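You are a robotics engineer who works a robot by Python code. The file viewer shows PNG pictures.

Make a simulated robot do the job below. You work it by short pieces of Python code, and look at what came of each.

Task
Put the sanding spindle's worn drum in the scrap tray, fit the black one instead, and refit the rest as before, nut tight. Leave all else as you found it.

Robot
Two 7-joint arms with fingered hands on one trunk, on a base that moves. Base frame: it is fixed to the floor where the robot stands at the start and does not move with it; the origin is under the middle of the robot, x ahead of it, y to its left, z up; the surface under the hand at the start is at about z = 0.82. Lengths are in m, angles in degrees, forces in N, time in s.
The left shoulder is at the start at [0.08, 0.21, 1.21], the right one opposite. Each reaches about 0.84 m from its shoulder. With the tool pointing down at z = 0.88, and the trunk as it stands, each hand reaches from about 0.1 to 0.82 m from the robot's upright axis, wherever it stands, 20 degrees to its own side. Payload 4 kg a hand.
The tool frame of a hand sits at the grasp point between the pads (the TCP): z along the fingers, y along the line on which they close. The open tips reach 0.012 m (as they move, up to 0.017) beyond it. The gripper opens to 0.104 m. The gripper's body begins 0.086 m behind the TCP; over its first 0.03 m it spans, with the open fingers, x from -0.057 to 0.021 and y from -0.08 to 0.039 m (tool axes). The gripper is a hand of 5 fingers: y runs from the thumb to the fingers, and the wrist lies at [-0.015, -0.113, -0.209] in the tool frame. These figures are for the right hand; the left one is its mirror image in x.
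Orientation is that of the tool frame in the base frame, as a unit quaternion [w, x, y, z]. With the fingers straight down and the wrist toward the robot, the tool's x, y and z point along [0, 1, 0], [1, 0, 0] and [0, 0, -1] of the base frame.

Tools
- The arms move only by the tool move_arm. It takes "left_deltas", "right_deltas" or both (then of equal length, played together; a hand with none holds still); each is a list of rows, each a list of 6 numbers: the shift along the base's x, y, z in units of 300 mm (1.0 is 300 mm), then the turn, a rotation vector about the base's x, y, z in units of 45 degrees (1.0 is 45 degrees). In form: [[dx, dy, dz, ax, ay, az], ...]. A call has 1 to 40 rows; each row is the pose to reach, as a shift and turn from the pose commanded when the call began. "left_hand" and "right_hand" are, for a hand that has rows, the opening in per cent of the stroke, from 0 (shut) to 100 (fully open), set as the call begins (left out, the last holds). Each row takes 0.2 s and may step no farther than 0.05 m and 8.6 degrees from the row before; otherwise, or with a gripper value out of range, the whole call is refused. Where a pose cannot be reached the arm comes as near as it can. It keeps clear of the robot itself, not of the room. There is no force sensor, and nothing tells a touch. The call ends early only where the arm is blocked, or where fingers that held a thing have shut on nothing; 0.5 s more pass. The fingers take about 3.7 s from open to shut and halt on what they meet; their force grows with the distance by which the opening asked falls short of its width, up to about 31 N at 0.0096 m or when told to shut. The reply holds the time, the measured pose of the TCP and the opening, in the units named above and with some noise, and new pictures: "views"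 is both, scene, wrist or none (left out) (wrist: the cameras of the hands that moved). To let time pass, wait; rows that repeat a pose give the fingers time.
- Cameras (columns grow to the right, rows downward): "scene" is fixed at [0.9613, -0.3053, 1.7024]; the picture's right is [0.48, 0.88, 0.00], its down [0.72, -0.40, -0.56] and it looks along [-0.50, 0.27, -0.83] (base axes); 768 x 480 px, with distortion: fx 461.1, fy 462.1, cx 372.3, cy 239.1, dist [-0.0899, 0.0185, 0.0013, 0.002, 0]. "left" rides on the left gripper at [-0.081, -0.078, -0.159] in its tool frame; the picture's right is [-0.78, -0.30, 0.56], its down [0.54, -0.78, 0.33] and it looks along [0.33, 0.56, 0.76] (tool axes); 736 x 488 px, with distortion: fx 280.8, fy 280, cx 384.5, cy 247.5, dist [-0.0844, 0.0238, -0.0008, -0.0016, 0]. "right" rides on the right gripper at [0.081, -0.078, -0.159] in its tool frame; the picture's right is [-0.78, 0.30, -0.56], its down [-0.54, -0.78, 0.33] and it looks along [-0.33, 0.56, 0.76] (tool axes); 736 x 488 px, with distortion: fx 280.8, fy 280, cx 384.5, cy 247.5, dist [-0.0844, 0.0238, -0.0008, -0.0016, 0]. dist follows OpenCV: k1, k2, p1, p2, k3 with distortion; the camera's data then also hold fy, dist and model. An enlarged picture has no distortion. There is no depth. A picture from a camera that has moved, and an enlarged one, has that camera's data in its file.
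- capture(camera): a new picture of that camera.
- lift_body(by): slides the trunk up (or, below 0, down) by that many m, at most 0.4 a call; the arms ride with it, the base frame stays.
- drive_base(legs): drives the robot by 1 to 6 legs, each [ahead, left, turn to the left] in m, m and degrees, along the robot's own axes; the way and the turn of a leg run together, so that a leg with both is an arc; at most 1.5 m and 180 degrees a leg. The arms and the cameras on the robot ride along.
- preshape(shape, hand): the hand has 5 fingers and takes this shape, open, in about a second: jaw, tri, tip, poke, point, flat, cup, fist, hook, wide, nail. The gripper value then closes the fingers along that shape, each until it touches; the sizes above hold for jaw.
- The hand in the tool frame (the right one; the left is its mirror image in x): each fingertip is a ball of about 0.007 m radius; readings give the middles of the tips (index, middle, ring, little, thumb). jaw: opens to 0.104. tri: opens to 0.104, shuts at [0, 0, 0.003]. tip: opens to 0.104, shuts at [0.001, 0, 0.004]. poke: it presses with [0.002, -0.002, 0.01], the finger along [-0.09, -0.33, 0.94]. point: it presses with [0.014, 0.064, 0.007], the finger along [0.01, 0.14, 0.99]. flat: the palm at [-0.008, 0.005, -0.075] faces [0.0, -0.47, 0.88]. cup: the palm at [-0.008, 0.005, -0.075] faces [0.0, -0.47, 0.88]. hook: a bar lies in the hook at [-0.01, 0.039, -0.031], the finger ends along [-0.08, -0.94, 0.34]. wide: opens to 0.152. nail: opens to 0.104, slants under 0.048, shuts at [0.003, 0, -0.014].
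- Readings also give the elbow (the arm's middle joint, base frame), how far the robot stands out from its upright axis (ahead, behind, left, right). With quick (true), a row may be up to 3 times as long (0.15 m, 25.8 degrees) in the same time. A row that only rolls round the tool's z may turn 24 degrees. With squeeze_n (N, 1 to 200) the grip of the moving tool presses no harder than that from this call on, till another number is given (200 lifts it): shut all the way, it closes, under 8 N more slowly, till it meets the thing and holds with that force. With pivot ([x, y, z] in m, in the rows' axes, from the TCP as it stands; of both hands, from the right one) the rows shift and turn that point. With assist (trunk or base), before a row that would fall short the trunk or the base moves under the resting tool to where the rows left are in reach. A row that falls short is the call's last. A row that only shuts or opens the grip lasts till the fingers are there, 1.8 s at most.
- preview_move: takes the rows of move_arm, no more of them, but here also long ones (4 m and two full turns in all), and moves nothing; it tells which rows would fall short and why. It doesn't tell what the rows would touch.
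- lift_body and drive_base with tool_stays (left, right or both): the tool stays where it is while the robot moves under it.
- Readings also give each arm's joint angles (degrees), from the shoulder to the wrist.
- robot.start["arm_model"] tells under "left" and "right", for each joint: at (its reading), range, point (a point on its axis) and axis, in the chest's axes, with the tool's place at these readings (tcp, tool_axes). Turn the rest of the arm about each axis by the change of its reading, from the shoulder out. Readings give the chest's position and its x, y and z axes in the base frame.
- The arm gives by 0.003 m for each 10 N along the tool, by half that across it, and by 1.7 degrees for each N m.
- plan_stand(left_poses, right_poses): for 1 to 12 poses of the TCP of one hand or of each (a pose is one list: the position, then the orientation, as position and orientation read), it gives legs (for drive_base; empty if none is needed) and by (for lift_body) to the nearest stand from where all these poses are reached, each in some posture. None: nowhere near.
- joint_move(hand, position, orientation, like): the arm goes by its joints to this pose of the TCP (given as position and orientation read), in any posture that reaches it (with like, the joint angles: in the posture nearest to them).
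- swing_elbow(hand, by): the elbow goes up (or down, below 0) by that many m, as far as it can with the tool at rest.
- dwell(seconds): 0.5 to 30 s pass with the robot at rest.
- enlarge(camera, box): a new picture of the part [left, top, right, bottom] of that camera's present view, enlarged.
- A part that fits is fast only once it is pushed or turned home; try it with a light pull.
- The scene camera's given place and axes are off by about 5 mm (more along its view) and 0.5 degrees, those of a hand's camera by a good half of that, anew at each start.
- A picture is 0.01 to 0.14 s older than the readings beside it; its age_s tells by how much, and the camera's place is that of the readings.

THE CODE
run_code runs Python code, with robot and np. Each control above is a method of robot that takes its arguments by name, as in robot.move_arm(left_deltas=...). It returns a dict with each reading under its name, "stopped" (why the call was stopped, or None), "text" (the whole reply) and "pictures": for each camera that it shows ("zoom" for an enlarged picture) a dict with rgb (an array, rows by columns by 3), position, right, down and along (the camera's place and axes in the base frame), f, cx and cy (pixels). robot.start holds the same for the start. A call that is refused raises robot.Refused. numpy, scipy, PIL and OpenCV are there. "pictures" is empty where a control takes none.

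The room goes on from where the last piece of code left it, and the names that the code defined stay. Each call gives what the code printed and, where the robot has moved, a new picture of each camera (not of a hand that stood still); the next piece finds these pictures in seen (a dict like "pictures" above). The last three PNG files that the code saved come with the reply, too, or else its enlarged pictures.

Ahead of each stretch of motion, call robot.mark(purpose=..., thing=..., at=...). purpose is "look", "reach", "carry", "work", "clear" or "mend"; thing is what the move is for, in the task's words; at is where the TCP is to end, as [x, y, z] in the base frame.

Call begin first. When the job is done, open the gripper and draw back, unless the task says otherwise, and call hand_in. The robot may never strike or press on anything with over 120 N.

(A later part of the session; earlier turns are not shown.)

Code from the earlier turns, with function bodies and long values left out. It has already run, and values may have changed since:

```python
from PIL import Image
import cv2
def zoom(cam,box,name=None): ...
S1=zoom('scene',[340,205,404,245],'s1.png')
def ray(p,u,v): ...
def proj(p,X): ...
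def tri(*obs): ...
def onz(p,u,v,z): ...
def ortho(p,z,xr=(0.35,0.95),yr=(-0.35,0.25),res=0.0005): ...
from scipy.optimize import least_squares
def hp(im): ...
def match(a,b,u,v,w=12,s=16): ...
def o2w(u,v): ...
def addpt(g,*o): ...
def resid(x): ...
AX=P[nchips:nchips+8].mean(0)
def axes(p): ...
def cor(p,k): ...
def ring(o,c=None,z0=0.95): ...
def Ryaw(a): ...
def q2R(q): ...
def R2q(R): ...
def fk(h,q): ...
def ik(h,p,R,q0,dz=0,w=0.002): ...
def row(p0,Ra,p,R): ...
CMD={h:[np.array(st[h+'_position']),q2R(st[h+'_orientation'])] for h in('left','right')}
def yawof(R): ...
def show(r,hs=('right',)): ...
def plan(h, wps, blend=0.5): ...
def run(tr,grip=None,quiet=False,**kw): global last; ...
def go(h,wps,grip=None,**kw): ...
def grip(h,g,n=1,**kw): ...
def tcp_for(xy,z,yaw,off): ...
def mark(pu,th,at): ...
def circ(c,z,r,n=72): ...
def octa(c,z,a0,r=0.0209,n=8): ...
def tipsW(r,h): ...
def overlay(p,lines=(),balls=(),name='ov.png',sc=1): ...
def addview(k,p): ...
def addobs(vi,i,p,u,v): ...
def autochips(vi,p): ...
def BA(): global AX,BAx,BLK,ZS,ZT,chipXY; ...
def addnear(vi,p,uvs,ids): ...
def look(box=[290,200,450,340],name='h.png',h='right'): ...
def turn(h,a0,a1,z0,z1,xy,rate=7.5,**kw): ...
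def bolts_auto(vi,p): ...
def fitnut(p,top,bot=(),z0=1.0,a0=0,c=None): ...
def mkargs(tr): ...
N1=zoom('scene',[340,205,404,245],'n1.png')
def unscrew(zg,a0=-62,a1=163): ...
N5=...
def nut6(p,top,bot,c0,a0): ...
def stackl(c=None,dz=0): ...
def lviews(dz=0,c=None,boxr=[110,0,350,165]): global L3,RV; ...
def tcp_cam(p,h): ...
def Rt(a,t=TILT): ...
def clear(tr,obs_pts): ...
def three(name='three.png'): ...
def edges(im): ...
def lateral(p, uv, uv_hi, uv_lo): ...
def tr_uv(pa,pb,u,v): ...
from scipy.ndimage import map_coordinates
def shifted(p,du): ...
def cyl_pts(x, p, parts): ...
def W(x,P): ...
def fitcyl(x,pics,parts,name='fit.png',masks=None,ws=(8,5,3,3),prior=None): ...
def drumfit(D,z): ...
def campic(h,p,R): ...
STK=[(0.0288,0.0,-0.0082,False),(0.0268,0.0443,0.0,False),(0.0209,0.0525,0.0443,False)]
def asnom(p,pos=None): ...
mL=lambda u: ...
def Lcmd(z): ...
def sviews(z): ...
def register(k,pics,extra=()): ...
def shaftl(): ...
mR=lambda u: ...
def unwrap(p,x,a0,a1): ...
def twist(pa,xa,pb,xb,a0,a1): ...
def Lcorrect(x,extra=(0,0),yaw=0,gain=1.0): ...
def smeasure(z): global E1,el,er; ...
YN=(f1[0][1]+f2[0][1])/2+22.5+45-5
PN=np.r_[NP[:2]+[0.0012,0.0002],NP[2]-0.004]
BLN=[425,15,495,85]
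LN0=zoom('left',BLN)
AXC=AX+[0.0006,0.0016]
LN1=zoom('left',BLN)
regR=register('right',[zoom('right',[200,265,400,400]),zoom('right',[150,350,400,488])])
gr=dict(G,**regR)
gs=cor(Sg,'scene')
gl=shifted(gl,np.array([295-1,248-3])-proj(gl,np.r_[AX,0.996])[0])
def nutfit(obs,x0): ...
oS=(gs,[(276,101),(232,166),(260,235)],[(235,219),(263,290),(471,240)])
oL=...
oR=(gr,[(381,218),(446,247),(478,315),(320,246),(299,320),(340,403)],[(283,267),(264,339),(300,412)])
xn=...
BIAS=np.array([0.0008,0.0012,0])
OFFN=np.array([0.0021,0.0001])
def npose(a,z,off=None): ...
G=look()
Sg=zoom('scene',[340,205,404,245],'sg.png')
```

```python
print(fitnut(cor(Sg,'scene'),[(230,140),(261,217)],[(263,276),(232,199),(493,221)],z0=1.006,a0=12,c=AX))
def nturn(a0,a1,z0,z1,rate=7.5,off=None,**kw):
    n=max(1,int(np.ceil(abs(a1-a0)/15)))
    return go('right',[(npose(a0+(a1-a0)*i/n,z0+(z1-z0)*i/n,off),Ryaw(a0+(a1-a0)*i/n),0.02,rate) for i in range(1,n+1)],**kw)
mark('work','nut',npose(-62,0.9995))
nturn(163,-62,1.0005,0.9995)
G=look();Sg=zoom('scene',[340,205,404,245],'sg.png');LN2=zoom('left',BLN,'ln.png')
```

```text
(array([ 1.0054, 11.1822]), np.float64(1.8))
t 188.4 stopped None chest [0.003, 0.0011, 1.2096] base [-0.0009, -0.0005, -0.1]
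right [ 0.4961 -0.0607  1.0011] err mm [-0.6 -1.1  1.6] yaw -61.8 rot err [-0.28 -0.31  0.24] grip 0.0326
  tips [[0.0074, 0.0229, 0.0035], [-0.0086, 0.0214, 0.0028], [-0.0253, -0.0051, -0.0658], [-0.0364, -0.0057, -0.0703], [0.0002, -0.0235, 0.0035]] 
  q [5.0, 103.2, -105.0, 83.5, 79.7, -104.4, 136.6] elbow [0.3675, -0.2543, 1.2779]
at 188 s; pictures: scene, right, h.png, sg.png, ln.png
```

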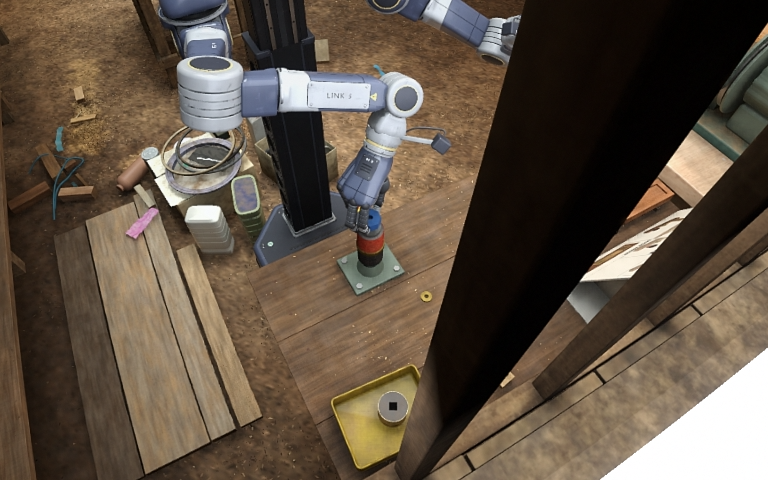

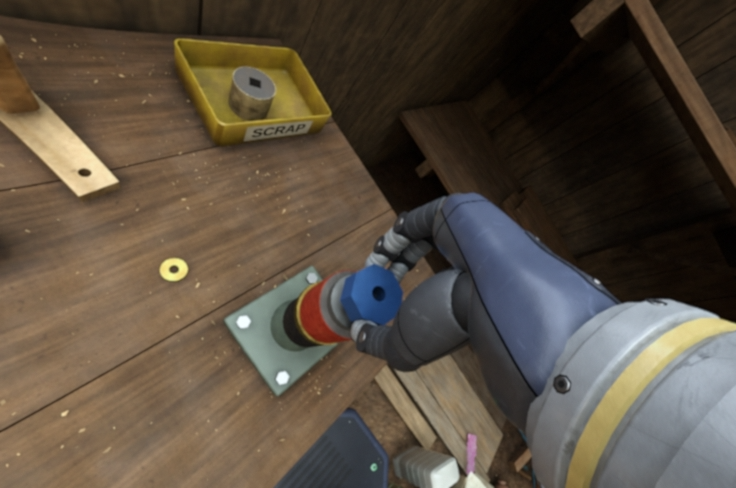

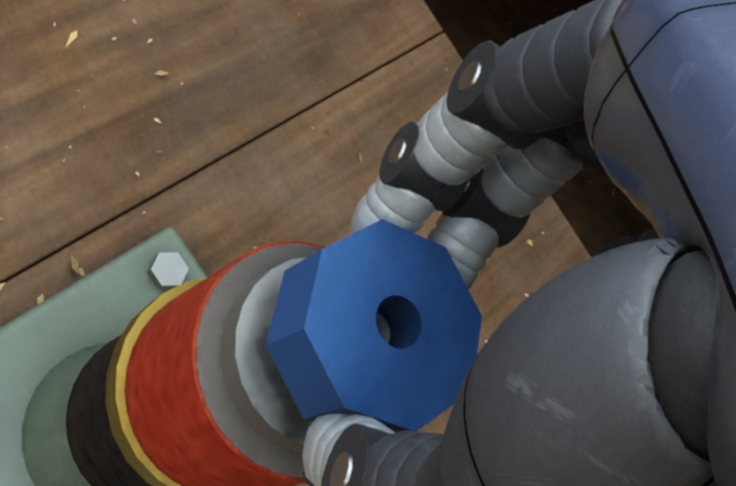

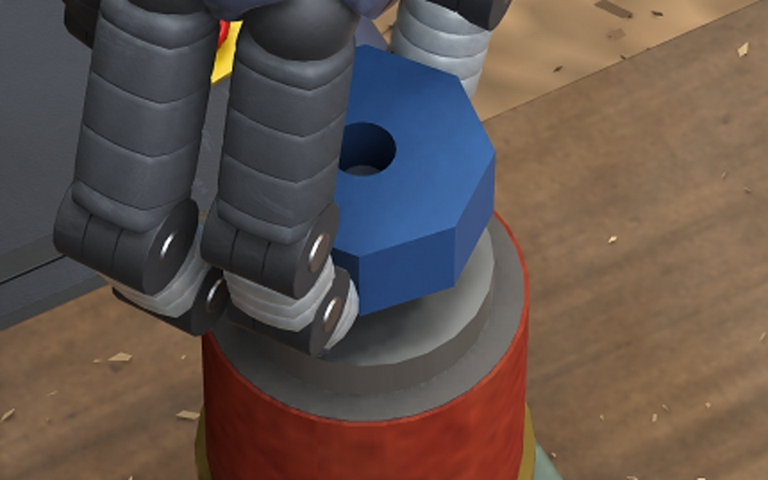

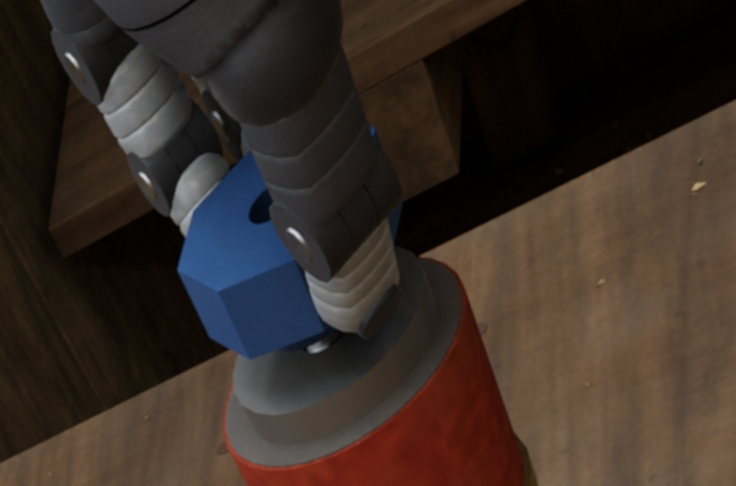

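```python
def nutauto(p,a_mid=10):
    p=cor(p,'scene');im=cv2.GaussianBlur(p['rgb'].astype(np.float32),(0,0),0.9)
    gm=np.sqrt(sum(cv2.Sobel(im[...,c],cv2.CV_32F,1,0)**2+cv2.Sobel(im[...,c],cv2.CV_32F,0,1)**2 for c in range(3)))
    blue=cv2.dilate(((im[...,2]>1.7*im[...,0])).astype(np.uint8),np.ones((5,5)));gm=np.sqrt(gm)*blue
    best=(0,);t=np.linspace(0,1,15)[:,None,None]
    for z in np.arange(0.9985,1.0075,0.0001):
        for a in np.arange(a_mid-22.5,a_mid+22.5,0.5):
            V=np.vstack([(o[:-1]*t+o[1:]*(1-t)).reshape(-1,3) for o in(octa(AX,z,a,0.021),octa(AX,z-0.0162,a,0.021))]+[circ(AX,z,0.0055,40)])
            u=proj(p,V);s=map_coordinates(gm,[u[:,1]-.5,u[:,0]-.5],order=1).mean()
            if s>best[0]:best=(s,z,a)
    return round(best[1],4),best[2]
print('start',nutauto(S1),'N1',nutauto(N1),'N5',nutauto(N5),'now',nutauto(Sg))
OFFS=np.array([0.001,0.0])
def screw(zn,a0=163,a1=-62,g=0.029,rate=7.5):
    zg=zn-0.004;a=yawof(CMD['right'][1])
    mark('work','nut',npose(a1,zg-0.001,OFFS))
    pc=np.r_[AX,zg]+BIAS
    run({'right':[(pc,CMD['right'][1])]*4},{'right':0.054},quiet=True)
    if last['right_grip_width']<0.05: raise RuntimeError('not open')
    turn('right',a,a0,zg,zg,pc[:2],rate=13,quiet=True)
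    grip('right',g,quiet=True)
    nturn(a0,a1,zg,zg-0.0015*(a0-a1)/360,rate,OFFS)
    return zoom('scene',[340,205,404,245],'sg.png')
zn,an=nutauto(Sg);assert 1.004<zn<1.0062
for i in range(4):
    Sg=screw(zn);z2,an=nutauto(Sg);print('stroke',i+2,z2,an)
    ok=0.0005<zn-z2<0.0014;zn=z2
    if not ok: break
G=look();LN2=zoom('left',BLN,'ln.png')
```

```text
start (np.float64(1.0002), np.float64(0.0)) N1 (np.float64(1.0009), np.float64(4.5)) N5 (np.float64(1.0057), np.float64(11.5)) now (np.float64(1.0053), np.float64(15.0))
t 201.8 stopped None chest [0.0024, 0.0012, 1.2103] base [-0.0009, -0.0005, -0.1]
right [ 0.4955 -0.0602  1.    ] err mm [-2.2 -1.  -0.4] yaw -62.0 rot err [-0.19 -0.17  0.02] grip 0.0323
  tips [[0.0086, 0.023, 0.0042], [-0.0079, 0.0231, 0.0039], [-0.0247, -0.0051, -0.0652], [-0.0372, -0.0059, -0.07], [-0.0003, -0.025, 0.003]] 
  q [4.5, 104.5, -106.8, 83.1, 81.4, -103.0, 136.7] elbow [0.3673, -0.2521, 1.2938]
stroke 2 1.0043 18.5
t 215.3 stopped None chest [0.0045, 0.001, 1.211] base [-0.0009, -0.0005, -0.1]
right [ 0.4965 -0.0603  1.0003] err mm [-1.2 -1.1  0.9] yaw -62.1 rot err [-0.03 -0.36 -0.12] grip 0.0326
  tips [[0.01, 0.0233, 0.0037], [-0.0089, 0.0236, 0.0043], [-0.0251, -0.0039, -0.0648], [-0.0368, -0.0062, -0.0699], [0.0, -0.0254, 0.0026]] 
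  q [4.8, 102.8, -104.9, 83.1, 79.3, -104.6, 136.8] elbow [0.3717, -0.2534, 1.2845]
stroke 3 1.0034 18.5
t 228.9 stopped None chest [0.0034, 0.0024, 1.2104] base [-0.0009, -0.0005, -0.1]
right [ 0.4974 -0.0594  0.998 ] err mm [-0.3 -0.2 -0.5] yaw -62.2 rot err [-0.22 -0.06 -0.23] grip 0.0325
  tips [[0.0088, 0.0226, 0.0037], [-0.009, 0.0223, 0.004], [-0.0241, -0.0048, -0.065], [-0.0372, -0.0057, -0.0702], [-0.0005, -0.0257, 0.0038]] 
  q [4.4, 104.1, -106.6, 82.9, 81.1, -103.2, 136.9] elbow [0.3684, -0.251, 1.2881]
stroke 4 1.0025 19.5
t 242.2 stopped None chest [0.0036, 0.0024, 1.21] base [-0.0009, -0.0005, -0.1]
right [ 0.4971 -0.06    0.9982] err mm [-0.6 -0.8  0.6] yaw -61.9 rot err [-0.11 -0.03  0.13] grip 0.0326
  tips [[0.0085, 0.0223, 0.0044], [-0.0075, 0.0217, 0.004], [-0.0248, -0.005, -0.0661], [-0.0367, -0.0059, -0.0714], [0.0002, -0.0253, 0.0024]] 
  q [5.0, 102.4, -104.7, 83.0, 79.1, -104.5, 136.3] elbow [0.3671, -0.2554, 1.2792]
stroke 5 1.0015 22.0
at 242 s; pictures: scene, right, sg.png, h.png, ln.png
```

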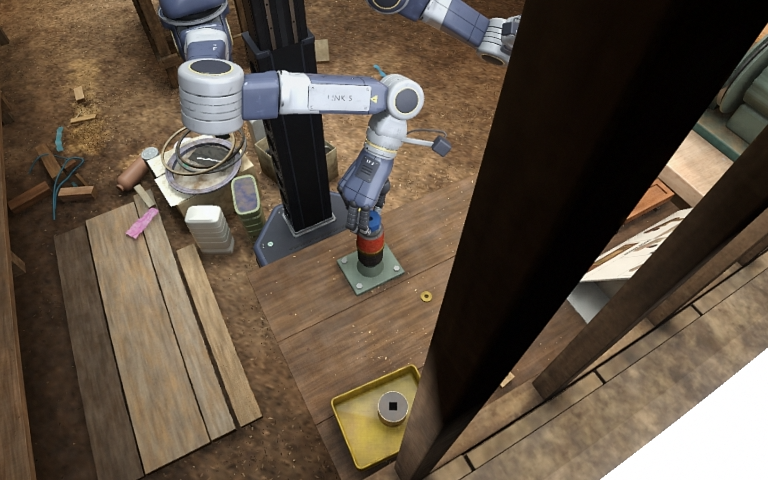

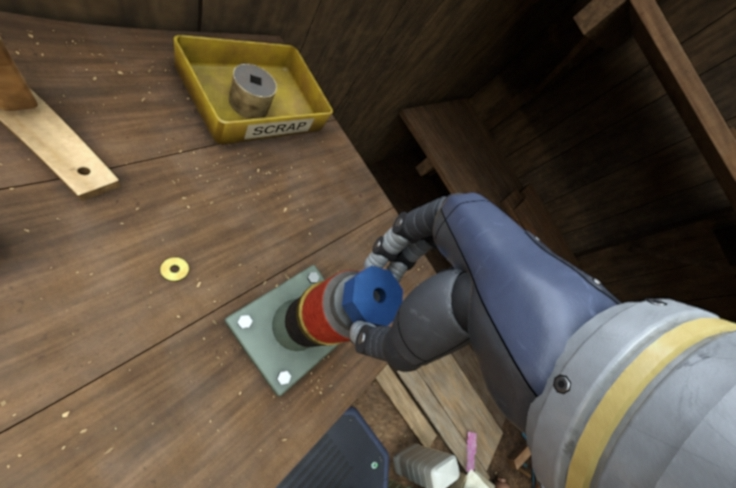

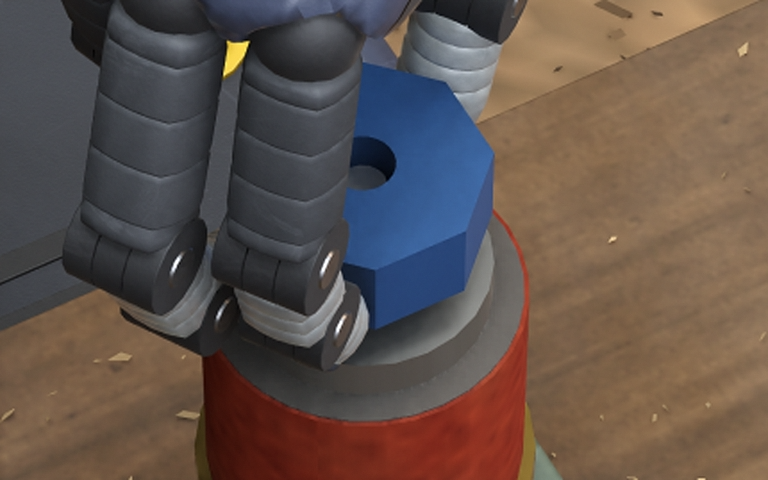

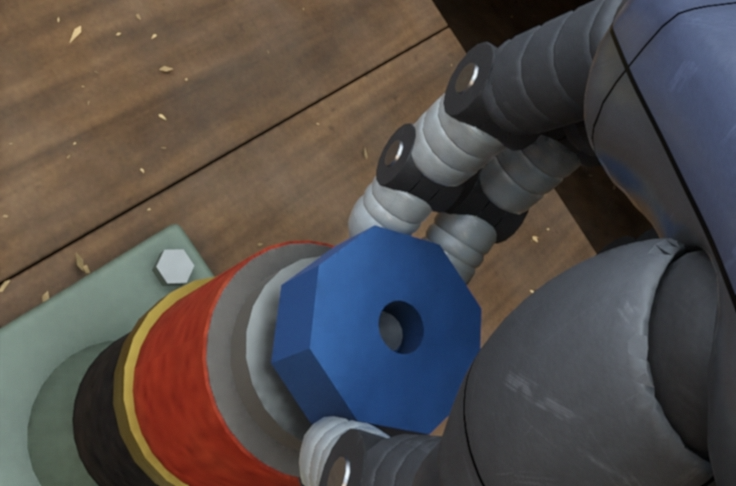

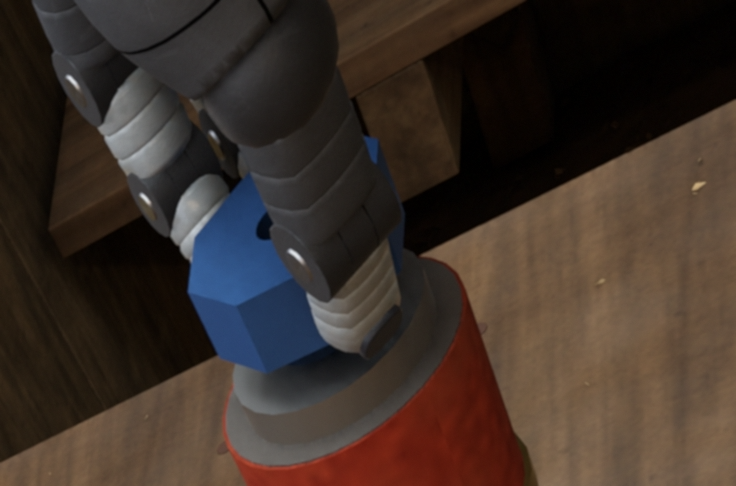

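```python
Sg=screw(zn,133,-62);zn,an=nutauto(Sg);print(zn,an)
assert 1.0004<zn<1.001
a0=(an+22.5-70)%45+70+45*(1 if (an+22.5-70)%45<20 else 0);rem=(zn-1.0002)/0.0015*360;print(a0,rem)
a1=a0-min(rem-15,110)
Sg=screw(zn,a0,a1,g=0.020,rate=6);zn,an2=nutauto(Sg);print(zn,an2,'expected yaw',(an+a1-a0)%45,'hand',a1)
G=look();LN2=zoom('left',BLN,'ln.png')
```

```text
t 254.2 stopped None chest [0.0032, 0.0019, 1.2093] base [-0.0009, -0.0005, -0.1]
right [ 0.4956 -0.0591  0.996 ] err mm [-2.1  0.1 -0.7] yaw -62.1 rot err [-0.25  0.06 -0.12] grip 0.0326
  tips [[0.0091, 0.0228, 0.0037], [-0.0093, 0.0225, 0.0043], [-0.0246, -0.004, -0.0646], [-0.037, -0.0054, -0.0703], [-0.0004, -0.0245, 0.0032]] 
  q [4.3, 103.3, -106.2, 82.7, 80.4, -103.8, 136.7] elbow [0.37, -0.2533, 1.2864]
1.0007 14.5
127.0 119.99999999998678
t 265.3 stopped None chest [0.0029, 0.0009, 1.2094] base [-0.0009, -0.0005, -0.1]
right [ 0.4976 -0.0581  0.9971] err mm [-1.4  1.5  0.8] yaw 22.3 rot err [-0.03  0.16  0.33] grip 0.0274
  tips [[0.0098, 0.0212, 0.0044], [-0.0084, 0.023, 0.0044], [-0.0249, -0.0035, -0.0655], [-0.037, -0.0053, -0.0706], [0.0002, -0.0236, 0.0024]] 
  q [35.4, 102.5, -100.2, 106.1, 67.0, -53.9, 60.3] elbow [0.3082, -0.3947, 1.2771]
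1.0003 -2.5 expected yaw 44.500000000013216 hand 22.000000000013216
at 265 s; pictures: scene, right, sg.png, h.png, ln.png
```

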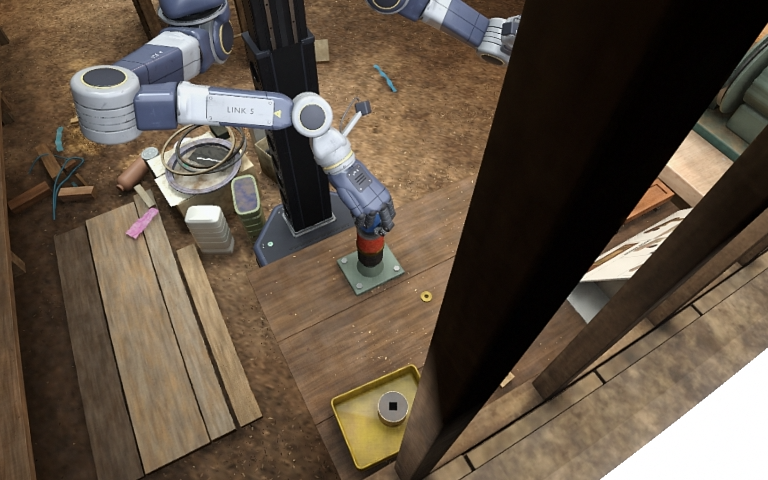

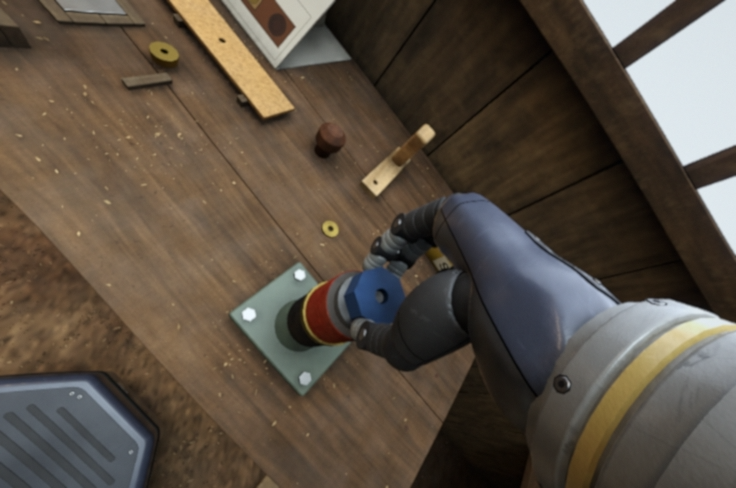

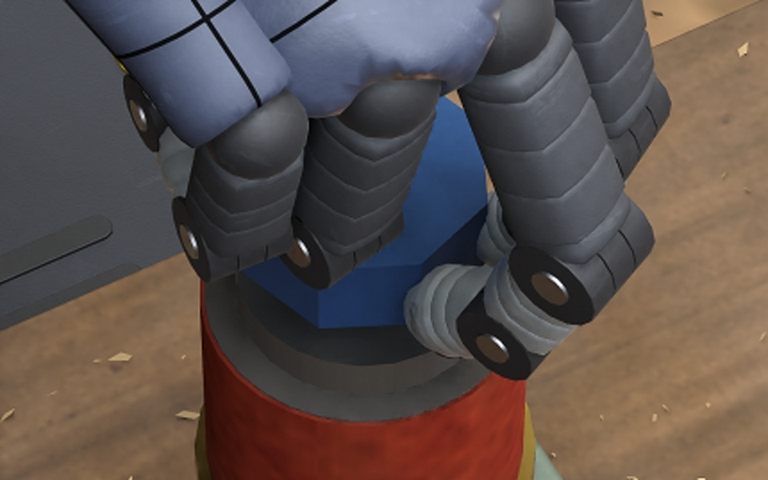

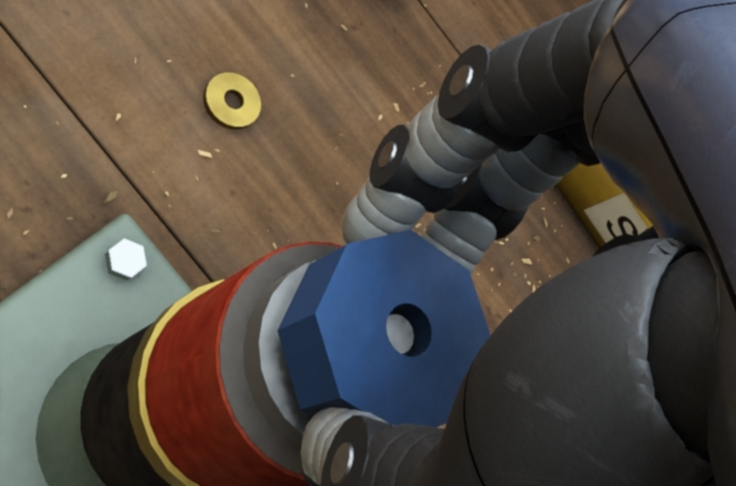

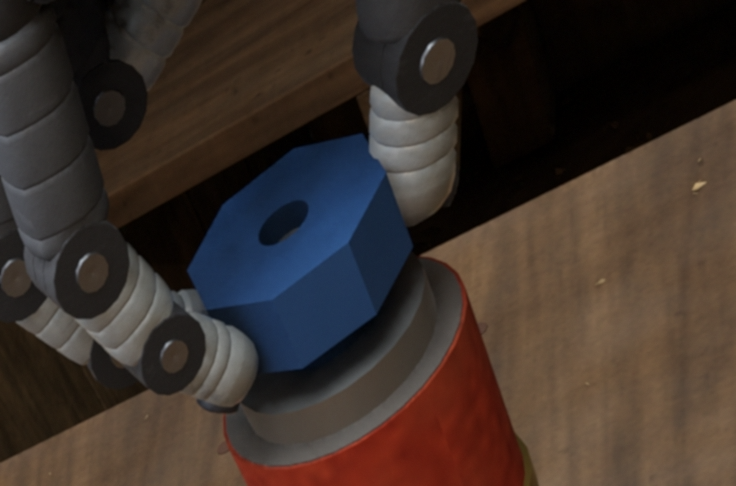

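```python
ah=a1;zc=CMD['right'][0][2];an=an2
for i in range(3):
    nturn(ah,ah-22,zc,zc-0.0001,4,OFFS);ah-=22;zc-=0.0001
    Sg=zoom('scene',[340,205,404,245],'sg.png');zn,a2=nutauto(Sg,an-11);print('hand',ah,'nut',zn,a2,'moved',a2-an)
    mv=an-a2;an=a2
    if mv<16: break
G=look();LN2=zoom('left',BLN,'ln.png')
```

```text
t 267.1 stopped None chest [0.0034, 0.0011, 1.2092] base [-0.0009, -0.0005, -0.1]
right [ 0.498  -0.0578  0.9971] err mm [-0.6  1.9  0.9] yaw 0.3 rot err [0.32 0.   0.32] grip 0.0274
  tips [[0.0098, 0.0212, 0.0044], [-0.0084, 0.023, 0.0044], [-0.0249, -0.0035, -0.0655], [-0.037, -0.0053, -0.0706], [0.0002, -0.0236, 0.0024]] 
  q [27.7, 103.3, -100.8, 106.1, 61.6, -70.0, 87.2] elbow [0.3317, -0.364, 1.2823]
hand 1.3216094885137863e-11 nut 1.0002 -25.0 moved -22.5
t 269.1 stopped None chest [0.0033, 0.0016, 1.2101] base [-0.0009, -0.0005, -0.1]
right [ 0.4977 -0.0582  0.9968] err mm [-0.5  1.4  0.7] yaw -21.6 rot err [ 0.13 -0.19  0.4 ] grip 0.0277
  tips [[0.0086, 0.0222, 0.004], [-0.0084, 0.023, 0.0044], [-0.0249, -0.0035, -0.0655], [-0.037, -0.0053, -0.0706], [0.0002, -0.0236, 0.0024]] 
  q [18.6, 103.6, -102.2, 100.9, 64.9, -84.9, 107.5] elbow [0.3499, -0.3176, 1.2818]
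hand -21.999999999986784 nut 1.0002 -47.0 moved -22.0
t 271.0 stopped None chest [0.0037, 0.0015, 1.2101] base [-0.0009, -0.0005, -0.1]
right [ 0.4981 -0.0585  0.9968] err mm [0.2 0.9 0.8] yaw -43.7 rot err [ 0.13 -0.32  0.31] grip 0.0277
  tips [[0.0086, 0.0222, 0.004], [-0.0084, 0.023, 0.0044], [-0.0249, -0.0035, -0.0655], [-0.037, -0.0053, -0.0706], [0.0002, -0.0236, 0.0024]] 
  q [10.8, 101.9, -102.3, 92.2, 70.5, -98.0, 124.0] elbow [0.3611, -0.2842, 1.276]
hand -43.999999999986784 nut 1.0 -69.5 moved -22.5
at 271 s; pictures: scene, right, sg.png, h.png, ln.png
```

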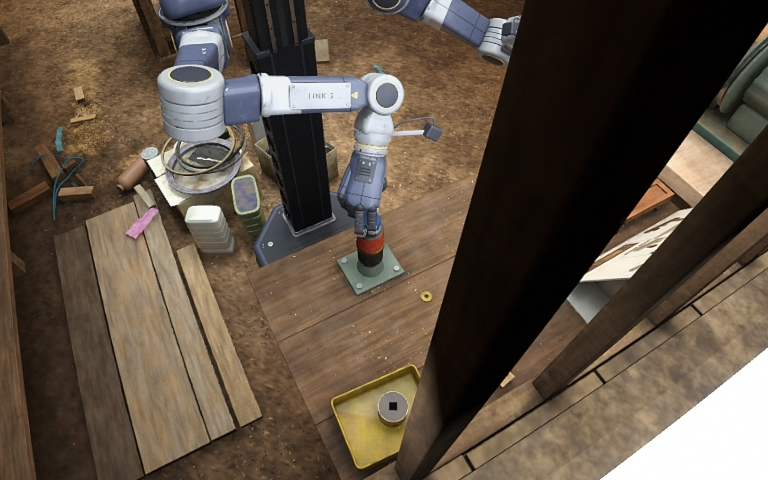

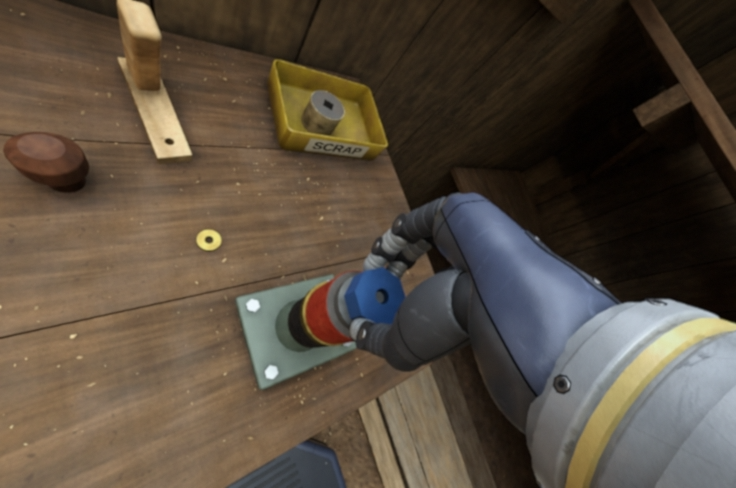

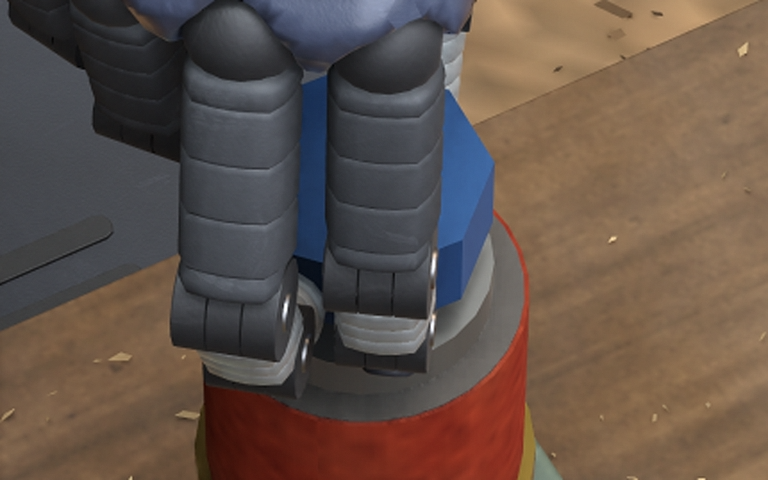

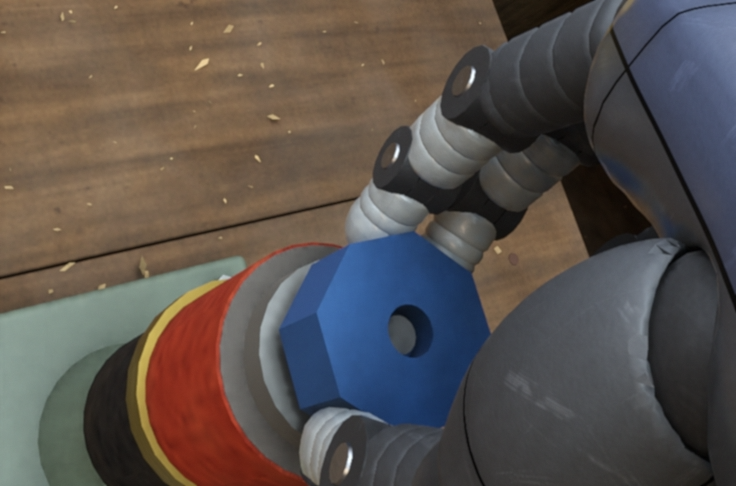

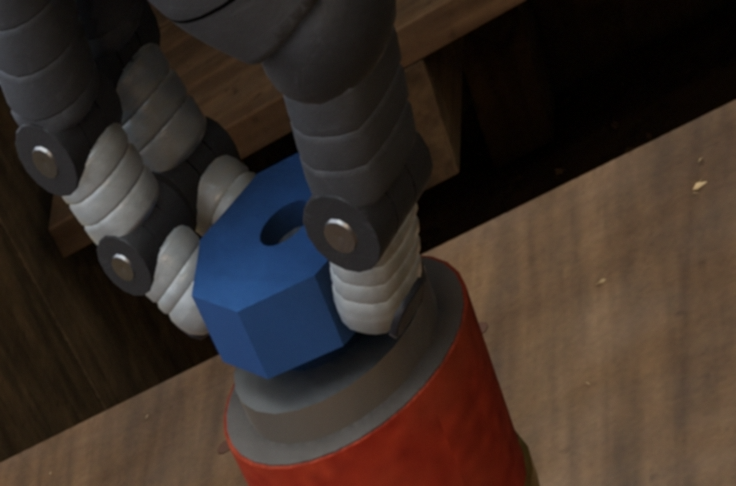

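```python
for i in range(2):
    nturn(ah,ah-27,zc,zc-0.0001,4.5,OFFS);ah-=27;zc-=0.0001
    Sg=zoom('scene',[340,205,404,245],'sg.png');zn,a2=nutauto(Sg,an-14);print('hand',ah,'nut',zn,a2,'moved',a2-an)
    mv=an-a2;an=a2
    if mv<22: break
G=look();LN2=zoom('left',BLN,'ln.png')
```

```text
t 272.8 stopped None chest [0.0044, 0.0022, 1.209] base [-0.0009, -0.0005, -0.1]
right [ 0.4989 -0.0589  0.9972] err mm [1.3 0.1 1.3] yaw -70.5 rot err [ 0.06 -0.34  0.45] grip 0.0278
  tips [[0.0086, 0.0222, 0.004], [-0.0084, 0.023, 0.0044], [-0.0249, -0.0035, -0.0655], [-0.037, -0.0053, -0.0706], [0.0002, -0.0236, 0.0024]] 
  q [2.1, 103.5, -107.9, 78.3, 84.6, -105.2, 142.4] elbow [0.3686, -0.2407, 1.2844]
hand -70.99999999998678 nut 0.9999 -96.5 moved -27.0
t 274.9 stopped None chest [0.0029, 0.001, 1.2098] base [-0.0009, -0.0005, -0.1]
right [ 0.4987 -0.06    0.9962] err mm [ 1.1 -1.4  0.4] yaw -98.0 rot err [-0.13 -0.22 -0.02] grip 0.0278
  tips [[0.0086, 0.0222, 0.004], [-0.0084, 0.023, 0.0044], [-0.0249, -0.0035, -0.0655], [-0.037, -0.0053, -0.0706], [0.0002, -0.0236, 0.0024]] 
  q [-5.2, 105.9, -118.4, 62.8, 104.0, -107.8, 157.8] elbow [0.3678, -0.2009, 1.2992]
hand -97.99999999998678 nut 0.9998 -124.0 moved -27.5
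at 275 s; pictures: scene, right, sg.png, h.png, ln.png
```

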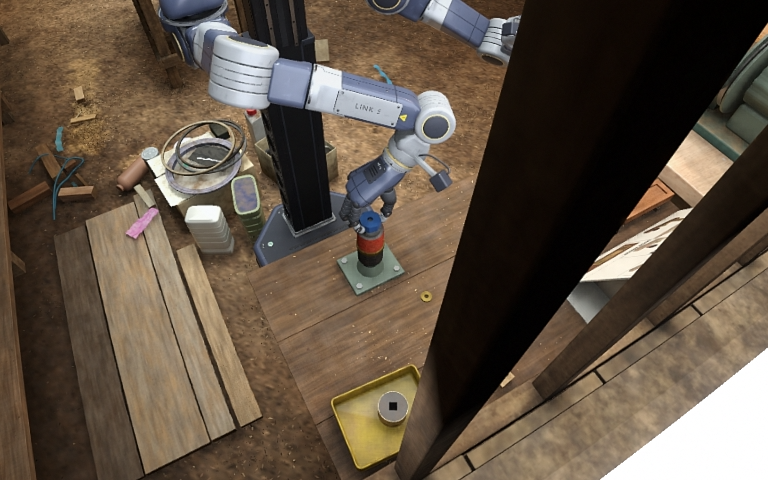

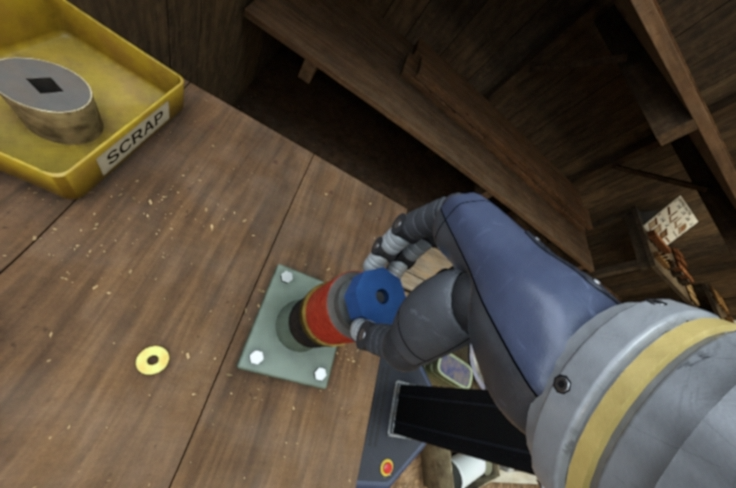

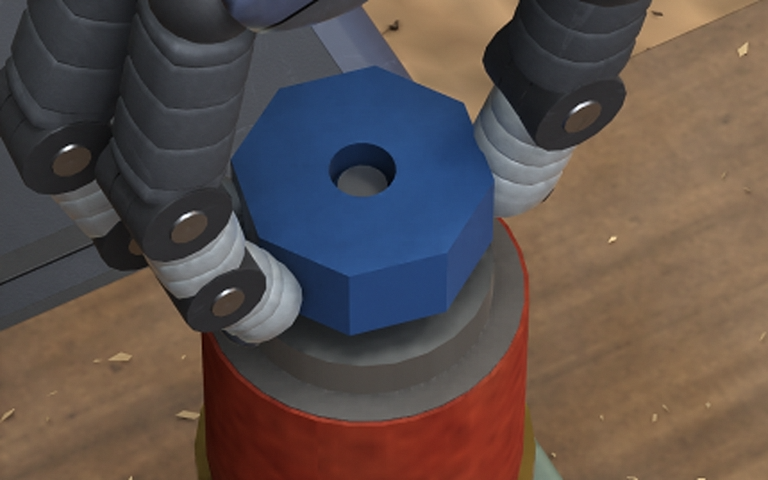

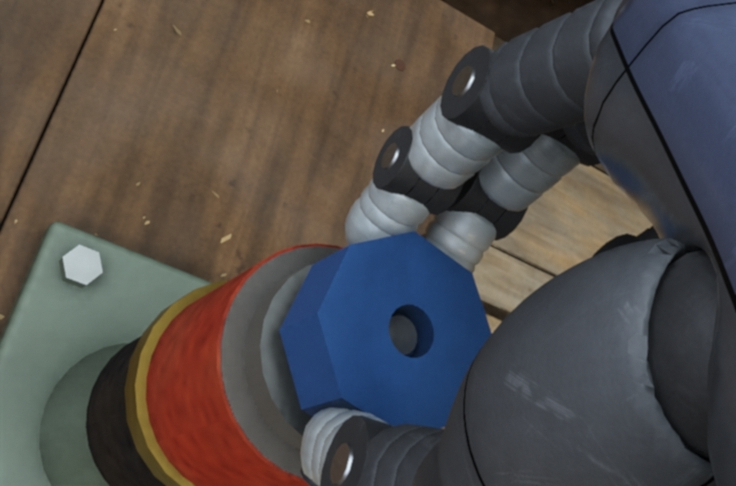

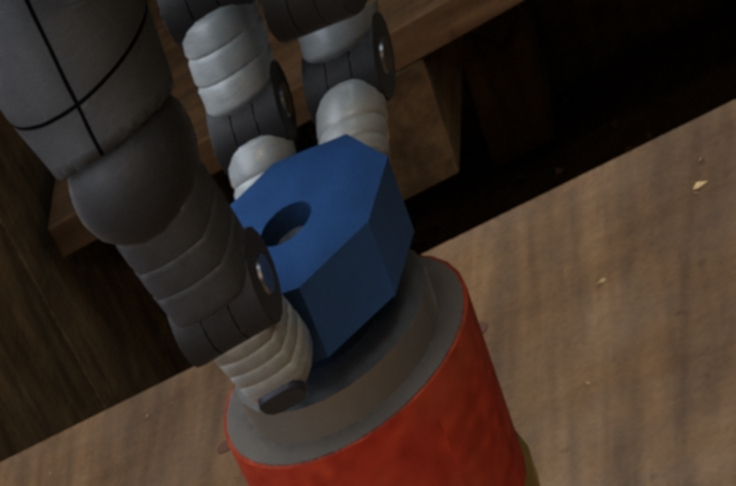

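```python
a0=(an+22.5)%45+45+2;print(a0)
Sg=screw(zn,a0,a0-30,g=0.020,rate=5);ah=a0-30;zc=CMD['right'][0][2]
zn,a2=nutauto(Sg,an-16);print('hand',ah,'nut',zn,a2,'moved',a2-an);mv=an-a2;an=a2
while mv>24 and ah>-60:
    nturn(ah,ah-28,zc,zc-0.0001,5,OFFS,quiet=True);ah-=28;zc-=0.0001
    Sg=zoom('scene',[340,205,404,245],'sg.png');zn,a2=nutauto(Sg,an-14);print('hand',ah,'nut',zn,a2,'moved',a2-an)
    mv=an-a2;an=a2
show(last);G=look();LN2=zoom('left',BLN,'ln.png')
```

```text
80.5
t 283.4 stopped None chest [0.0028, 0.002, 1.207] base [-0.0009, -0.0005, -0.1]
right [ 0.4972 -0.0591  0.9952] err mm [-2.2  0.2 -0.5] yaw 50.6 rot err [0.15 0.07 0.09] grip 0.0283
  tips [[0.0101, 0.022, 0.0041], [-0.0096, 0.0227, 0.0031], [-0.0255, -0.0038, -0.0662], [-0.0372, -0.0051, -0.0706], [0.0012, -0.0245, 0.0031]] 
  q [40.4, 100.9, -99.6, 99.5, 93.2, -42.0, 10.0] elbow [0.2901, -0.4151, 1.2641]
hand 50.5 nut 0.9998 -157.0 moved -33.0
hand 22.5 nut 0.9996 -183.5 moved -26.5
hand -5.5 nut 0.9995 -210.5 moved -27.0
hand -33.5 nut 0.9992 -228.0 moved -17.5
t 289.4 stopped None chest [0.0045, 0.0012, 1.2098] base [-0.0009, -0.0005, -0.1]
right [ 0.4981 -0.0589  0.9964] err mm [0.1 0.6 1. ] yaw -33.0 rot err [ 0.26 -0.25  0.47] grip 0.0274
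  tips [[0.0092, 0.0222, 0.0046], [-0.0067, 0.0234, 0.0044], [-0.0255, -0.0038, -0.0662], [-0.0372, -0.0051, -0.0706], [-0.0018, -0.0247, 0.0019]] 
  q [14.1, 103.6, -103.0, 96.8, 68.2, -91.4, 116.7] elbow [0.3587, -0.2987, 1.2861]
at 289 s; pictures: scene, right, sg.png, h.png, ln.png
```

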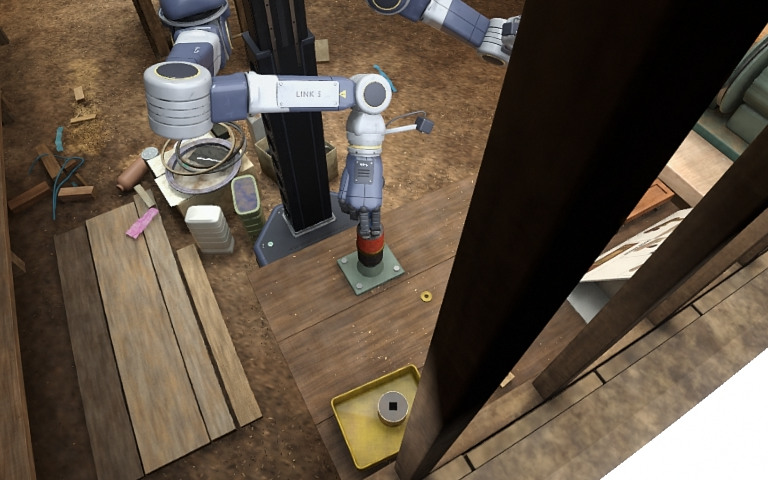

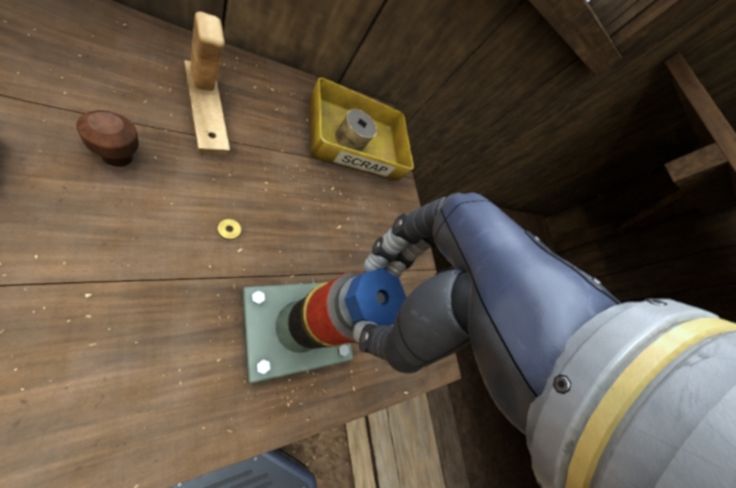

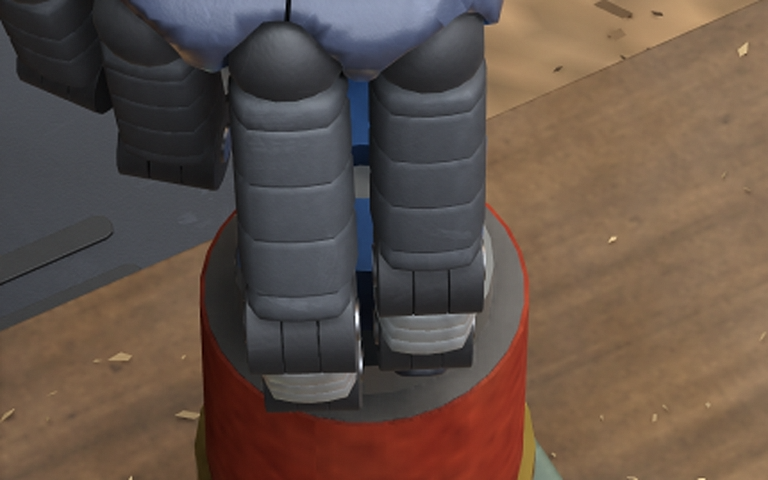

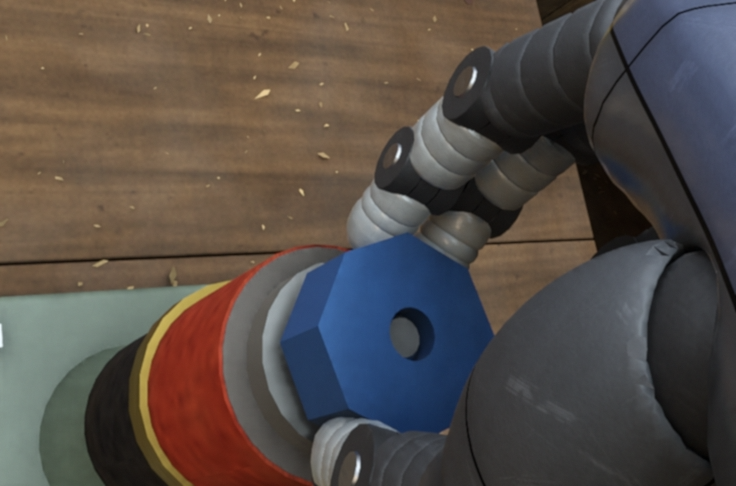

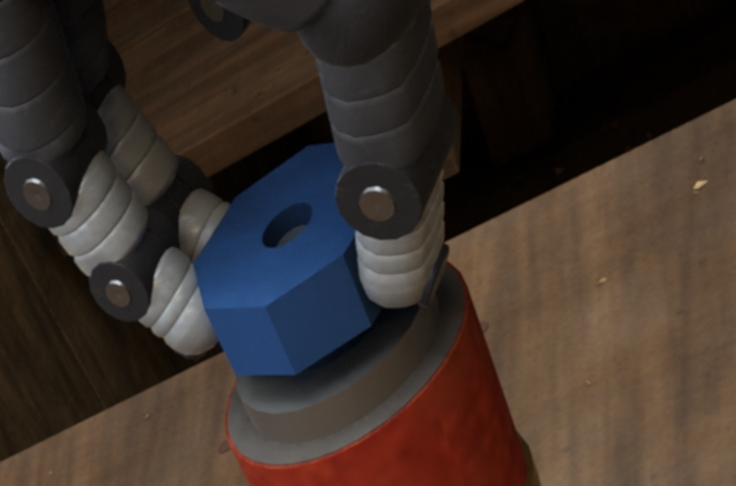

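```python
def nutleft(p,a_mid):
    p=dict(gl,rgb=p['rgb']);im=cv2.GaussianBlur(p['rgb'].astype(np.float32),(0,0),1.2)
    gm=np.sqrt(sum(cv2.Sobel(im[...,c],cv2.CV_32F,1,0)**2+cv2.Sobel(im[...,c],cv2.CV_32F,0,1)**2 for c in range(3)))
    blue=cv2.dilate(((im[...,2]>1.7*im[...,0]+3)).astype(np.uint8),np.ones((5,5)));gm=np.sqrt(gm)*blue
    best=(0,);t=np.linspace(0,1,15)[:,None,None];z=0.9993
    for a in np.arange(a_mid-22.5,a_mid+22.5,0.5):
        V=np.vstack([(o[:-1]*t+o[1:]*(1-t)).reshape(-1,3) for o in(octa(AX,z,a,0.021),octa(AX,z-0.0162,a,0.021))]+[circ(AX,z,0.0055,40)]);u=proj(p,V)
        for du in range(-6,7):
            for dv in range(-6,7):
                s=map_coordinates(gm,[u[:,1]+dv,u[:,0]+du],order=1).mean()
                if s>best[0]:best=(s,a,du,dv)
    return best[1:]
r=nutleft(LN2,-230);print(r);an=r[0]
nturn(ah,ah-20,zc,zc,3.5,OFFS);ah-=20
G=look();Sg=zoom('scene',[340,205,404,245],'sg.png');LN2=zoom('left',BLN,'ln.png')
r=nutleft(LN2,an-10);print(ah,r,nutauto(Sg,an-10),'moved',r[0]-an);an=r[0]
```

```text
(np.float64(-234.0), -1, -6)
t 291.5 stopped None chest [0.004, 0.0001, 1.2083] base [-0.0009, -0.0005, -0.1]
right [ 0.496  -0.0608  0.9953] err mm [-1.8 -1.5 -0.1] yaw -53.2 rot err [-0.25  0.04  0.33] grip 0.0286
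  tips [[0.0074, 0.0213, 0.0037], [-0.0083, 0.0207, 0.0041], [-0.0255, -0.0038, -0.0662], [-0.0372, -0.0051, -0.0706], [0.0003, -0.0252, 0.0035]] 
  q [7.7, 101.7, -103.1, 87.7, 74.5, -102.3, 130.4] elbow [0.3692, -0.2719, 1.2694]
-53.5 (np.float64(-248.5), -2, -3) (np.float64(0.9993), np.float64(-248.5)) moved -14.5
at 291 s; pictures: scene, right, h.png, sg.png, ln.png
```

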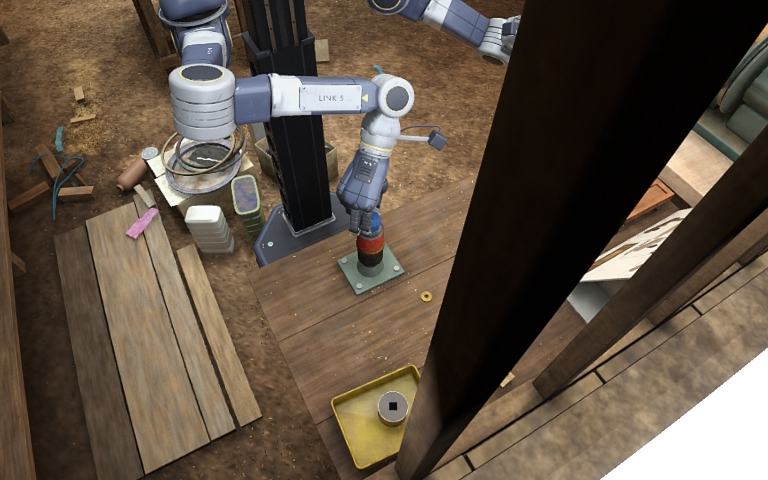

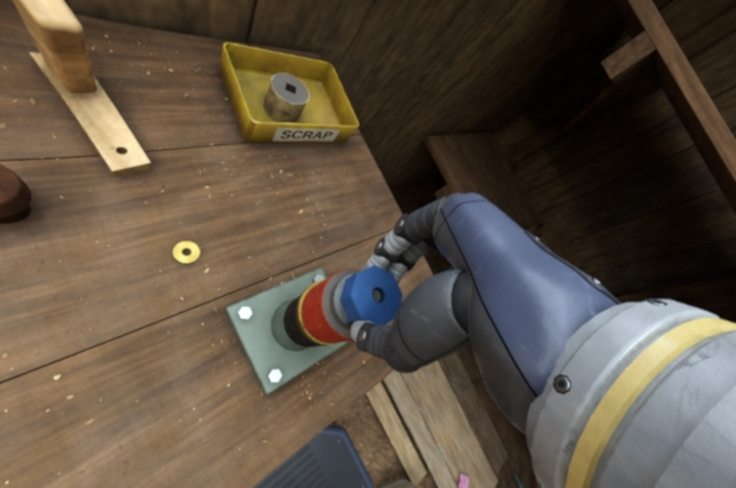

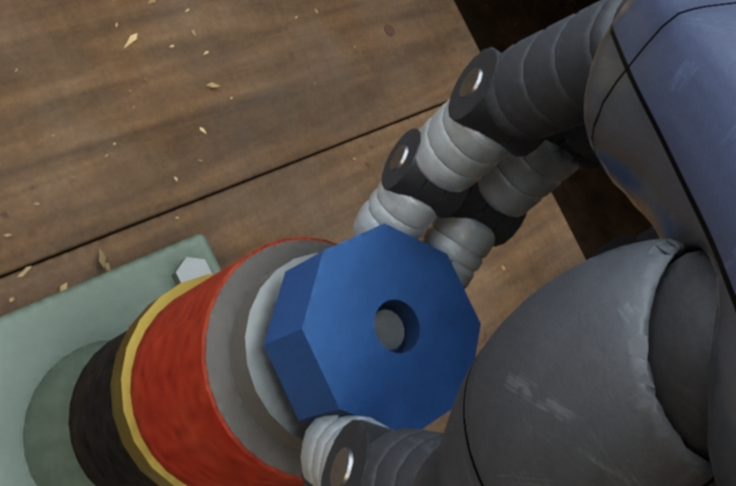

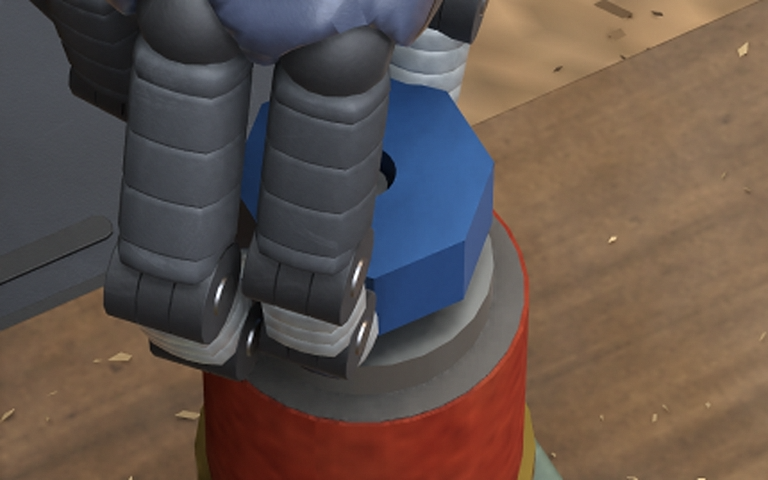

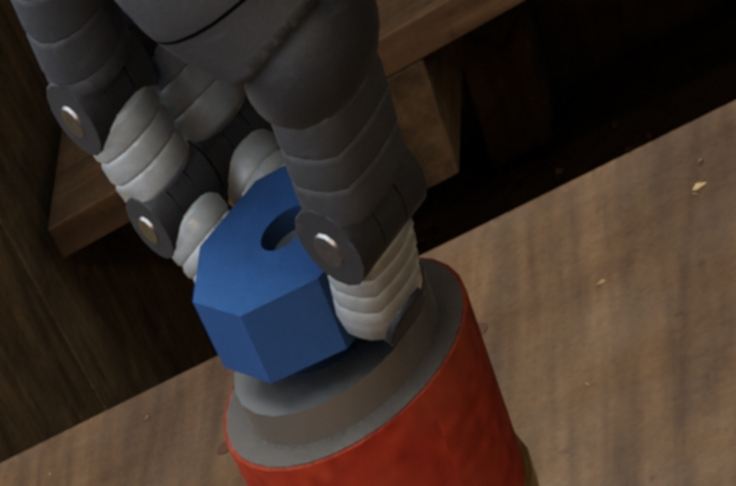

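```python
for i in range(2):
    nturn(ah,ah-20,zc,zc,3.5,OFFS);ah-=20
    Sg=zoom('scene',[340,205,404,245],'sg.png');zn,a2=nutauto(Sg,an-10);mv=an-a2;an=a2;print('hand',ah,zn,an,'moved',mv)
    if mv<6: break
G=look();LN2=zoom('left',BLN,'ln.png')
```

```text
t 293.6 stopped None chest [0.0037, 0.0015, 1.2101] base [-0.0009, -0.0005, -0.1]
right [ 0.4945 -0.0607  0.9953] err mm [-3.1 -1.7 -0.1] yaw -72.6 rot err [-0.34 -0.05  0.88] grip 0.0273
  tips [[0.0085, 0.0221, 0.0041], [-0.0083, 0.0207, 0.0041], [-0.0255, -0.0038, -0.0662], [-0.0372, -0.0051, -0.0706], [-0.0042, -0.0241, 0.0019]] 
  q [1.1, 104.0, -109.4, 77.0, 86.8, -105.5, 143.7] elbow [0.3697, -0.2343, 1.2903]
hand -73.5 0.9993 -254.5 moved 6.0
t 295.6 stopped None chest [0.0035, 0.0016, 1.2102] base [-0.0009, -0.0005, -0.1]
right [ 0.4943 -0.0602  0.995 ] err mm [-3.3 -1.6 -0.4] yaw -92.4 rot err [-0.45  0.36  1.09] grip 0.0274
  tips [[0.0085, 0.0221, 0.0041], [-0.0087, 0.0211, 0.0038], [-0.0255, -0.0038, -0.0662], [-0.0372, -0.0051, -0.0706], [-0.0059, -0.0229, 0.002]] 
  q [-4.4, 105.4, -116.6, 65.5, 100.4, -107.7, 154.6] elbow [0.3663, -0.2046, 1.2977]
hand -93.5 0.9992 -268.5 moved 14.0
at 296 s; pictures: scene, right, sg.png, h.png, ln.png
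```

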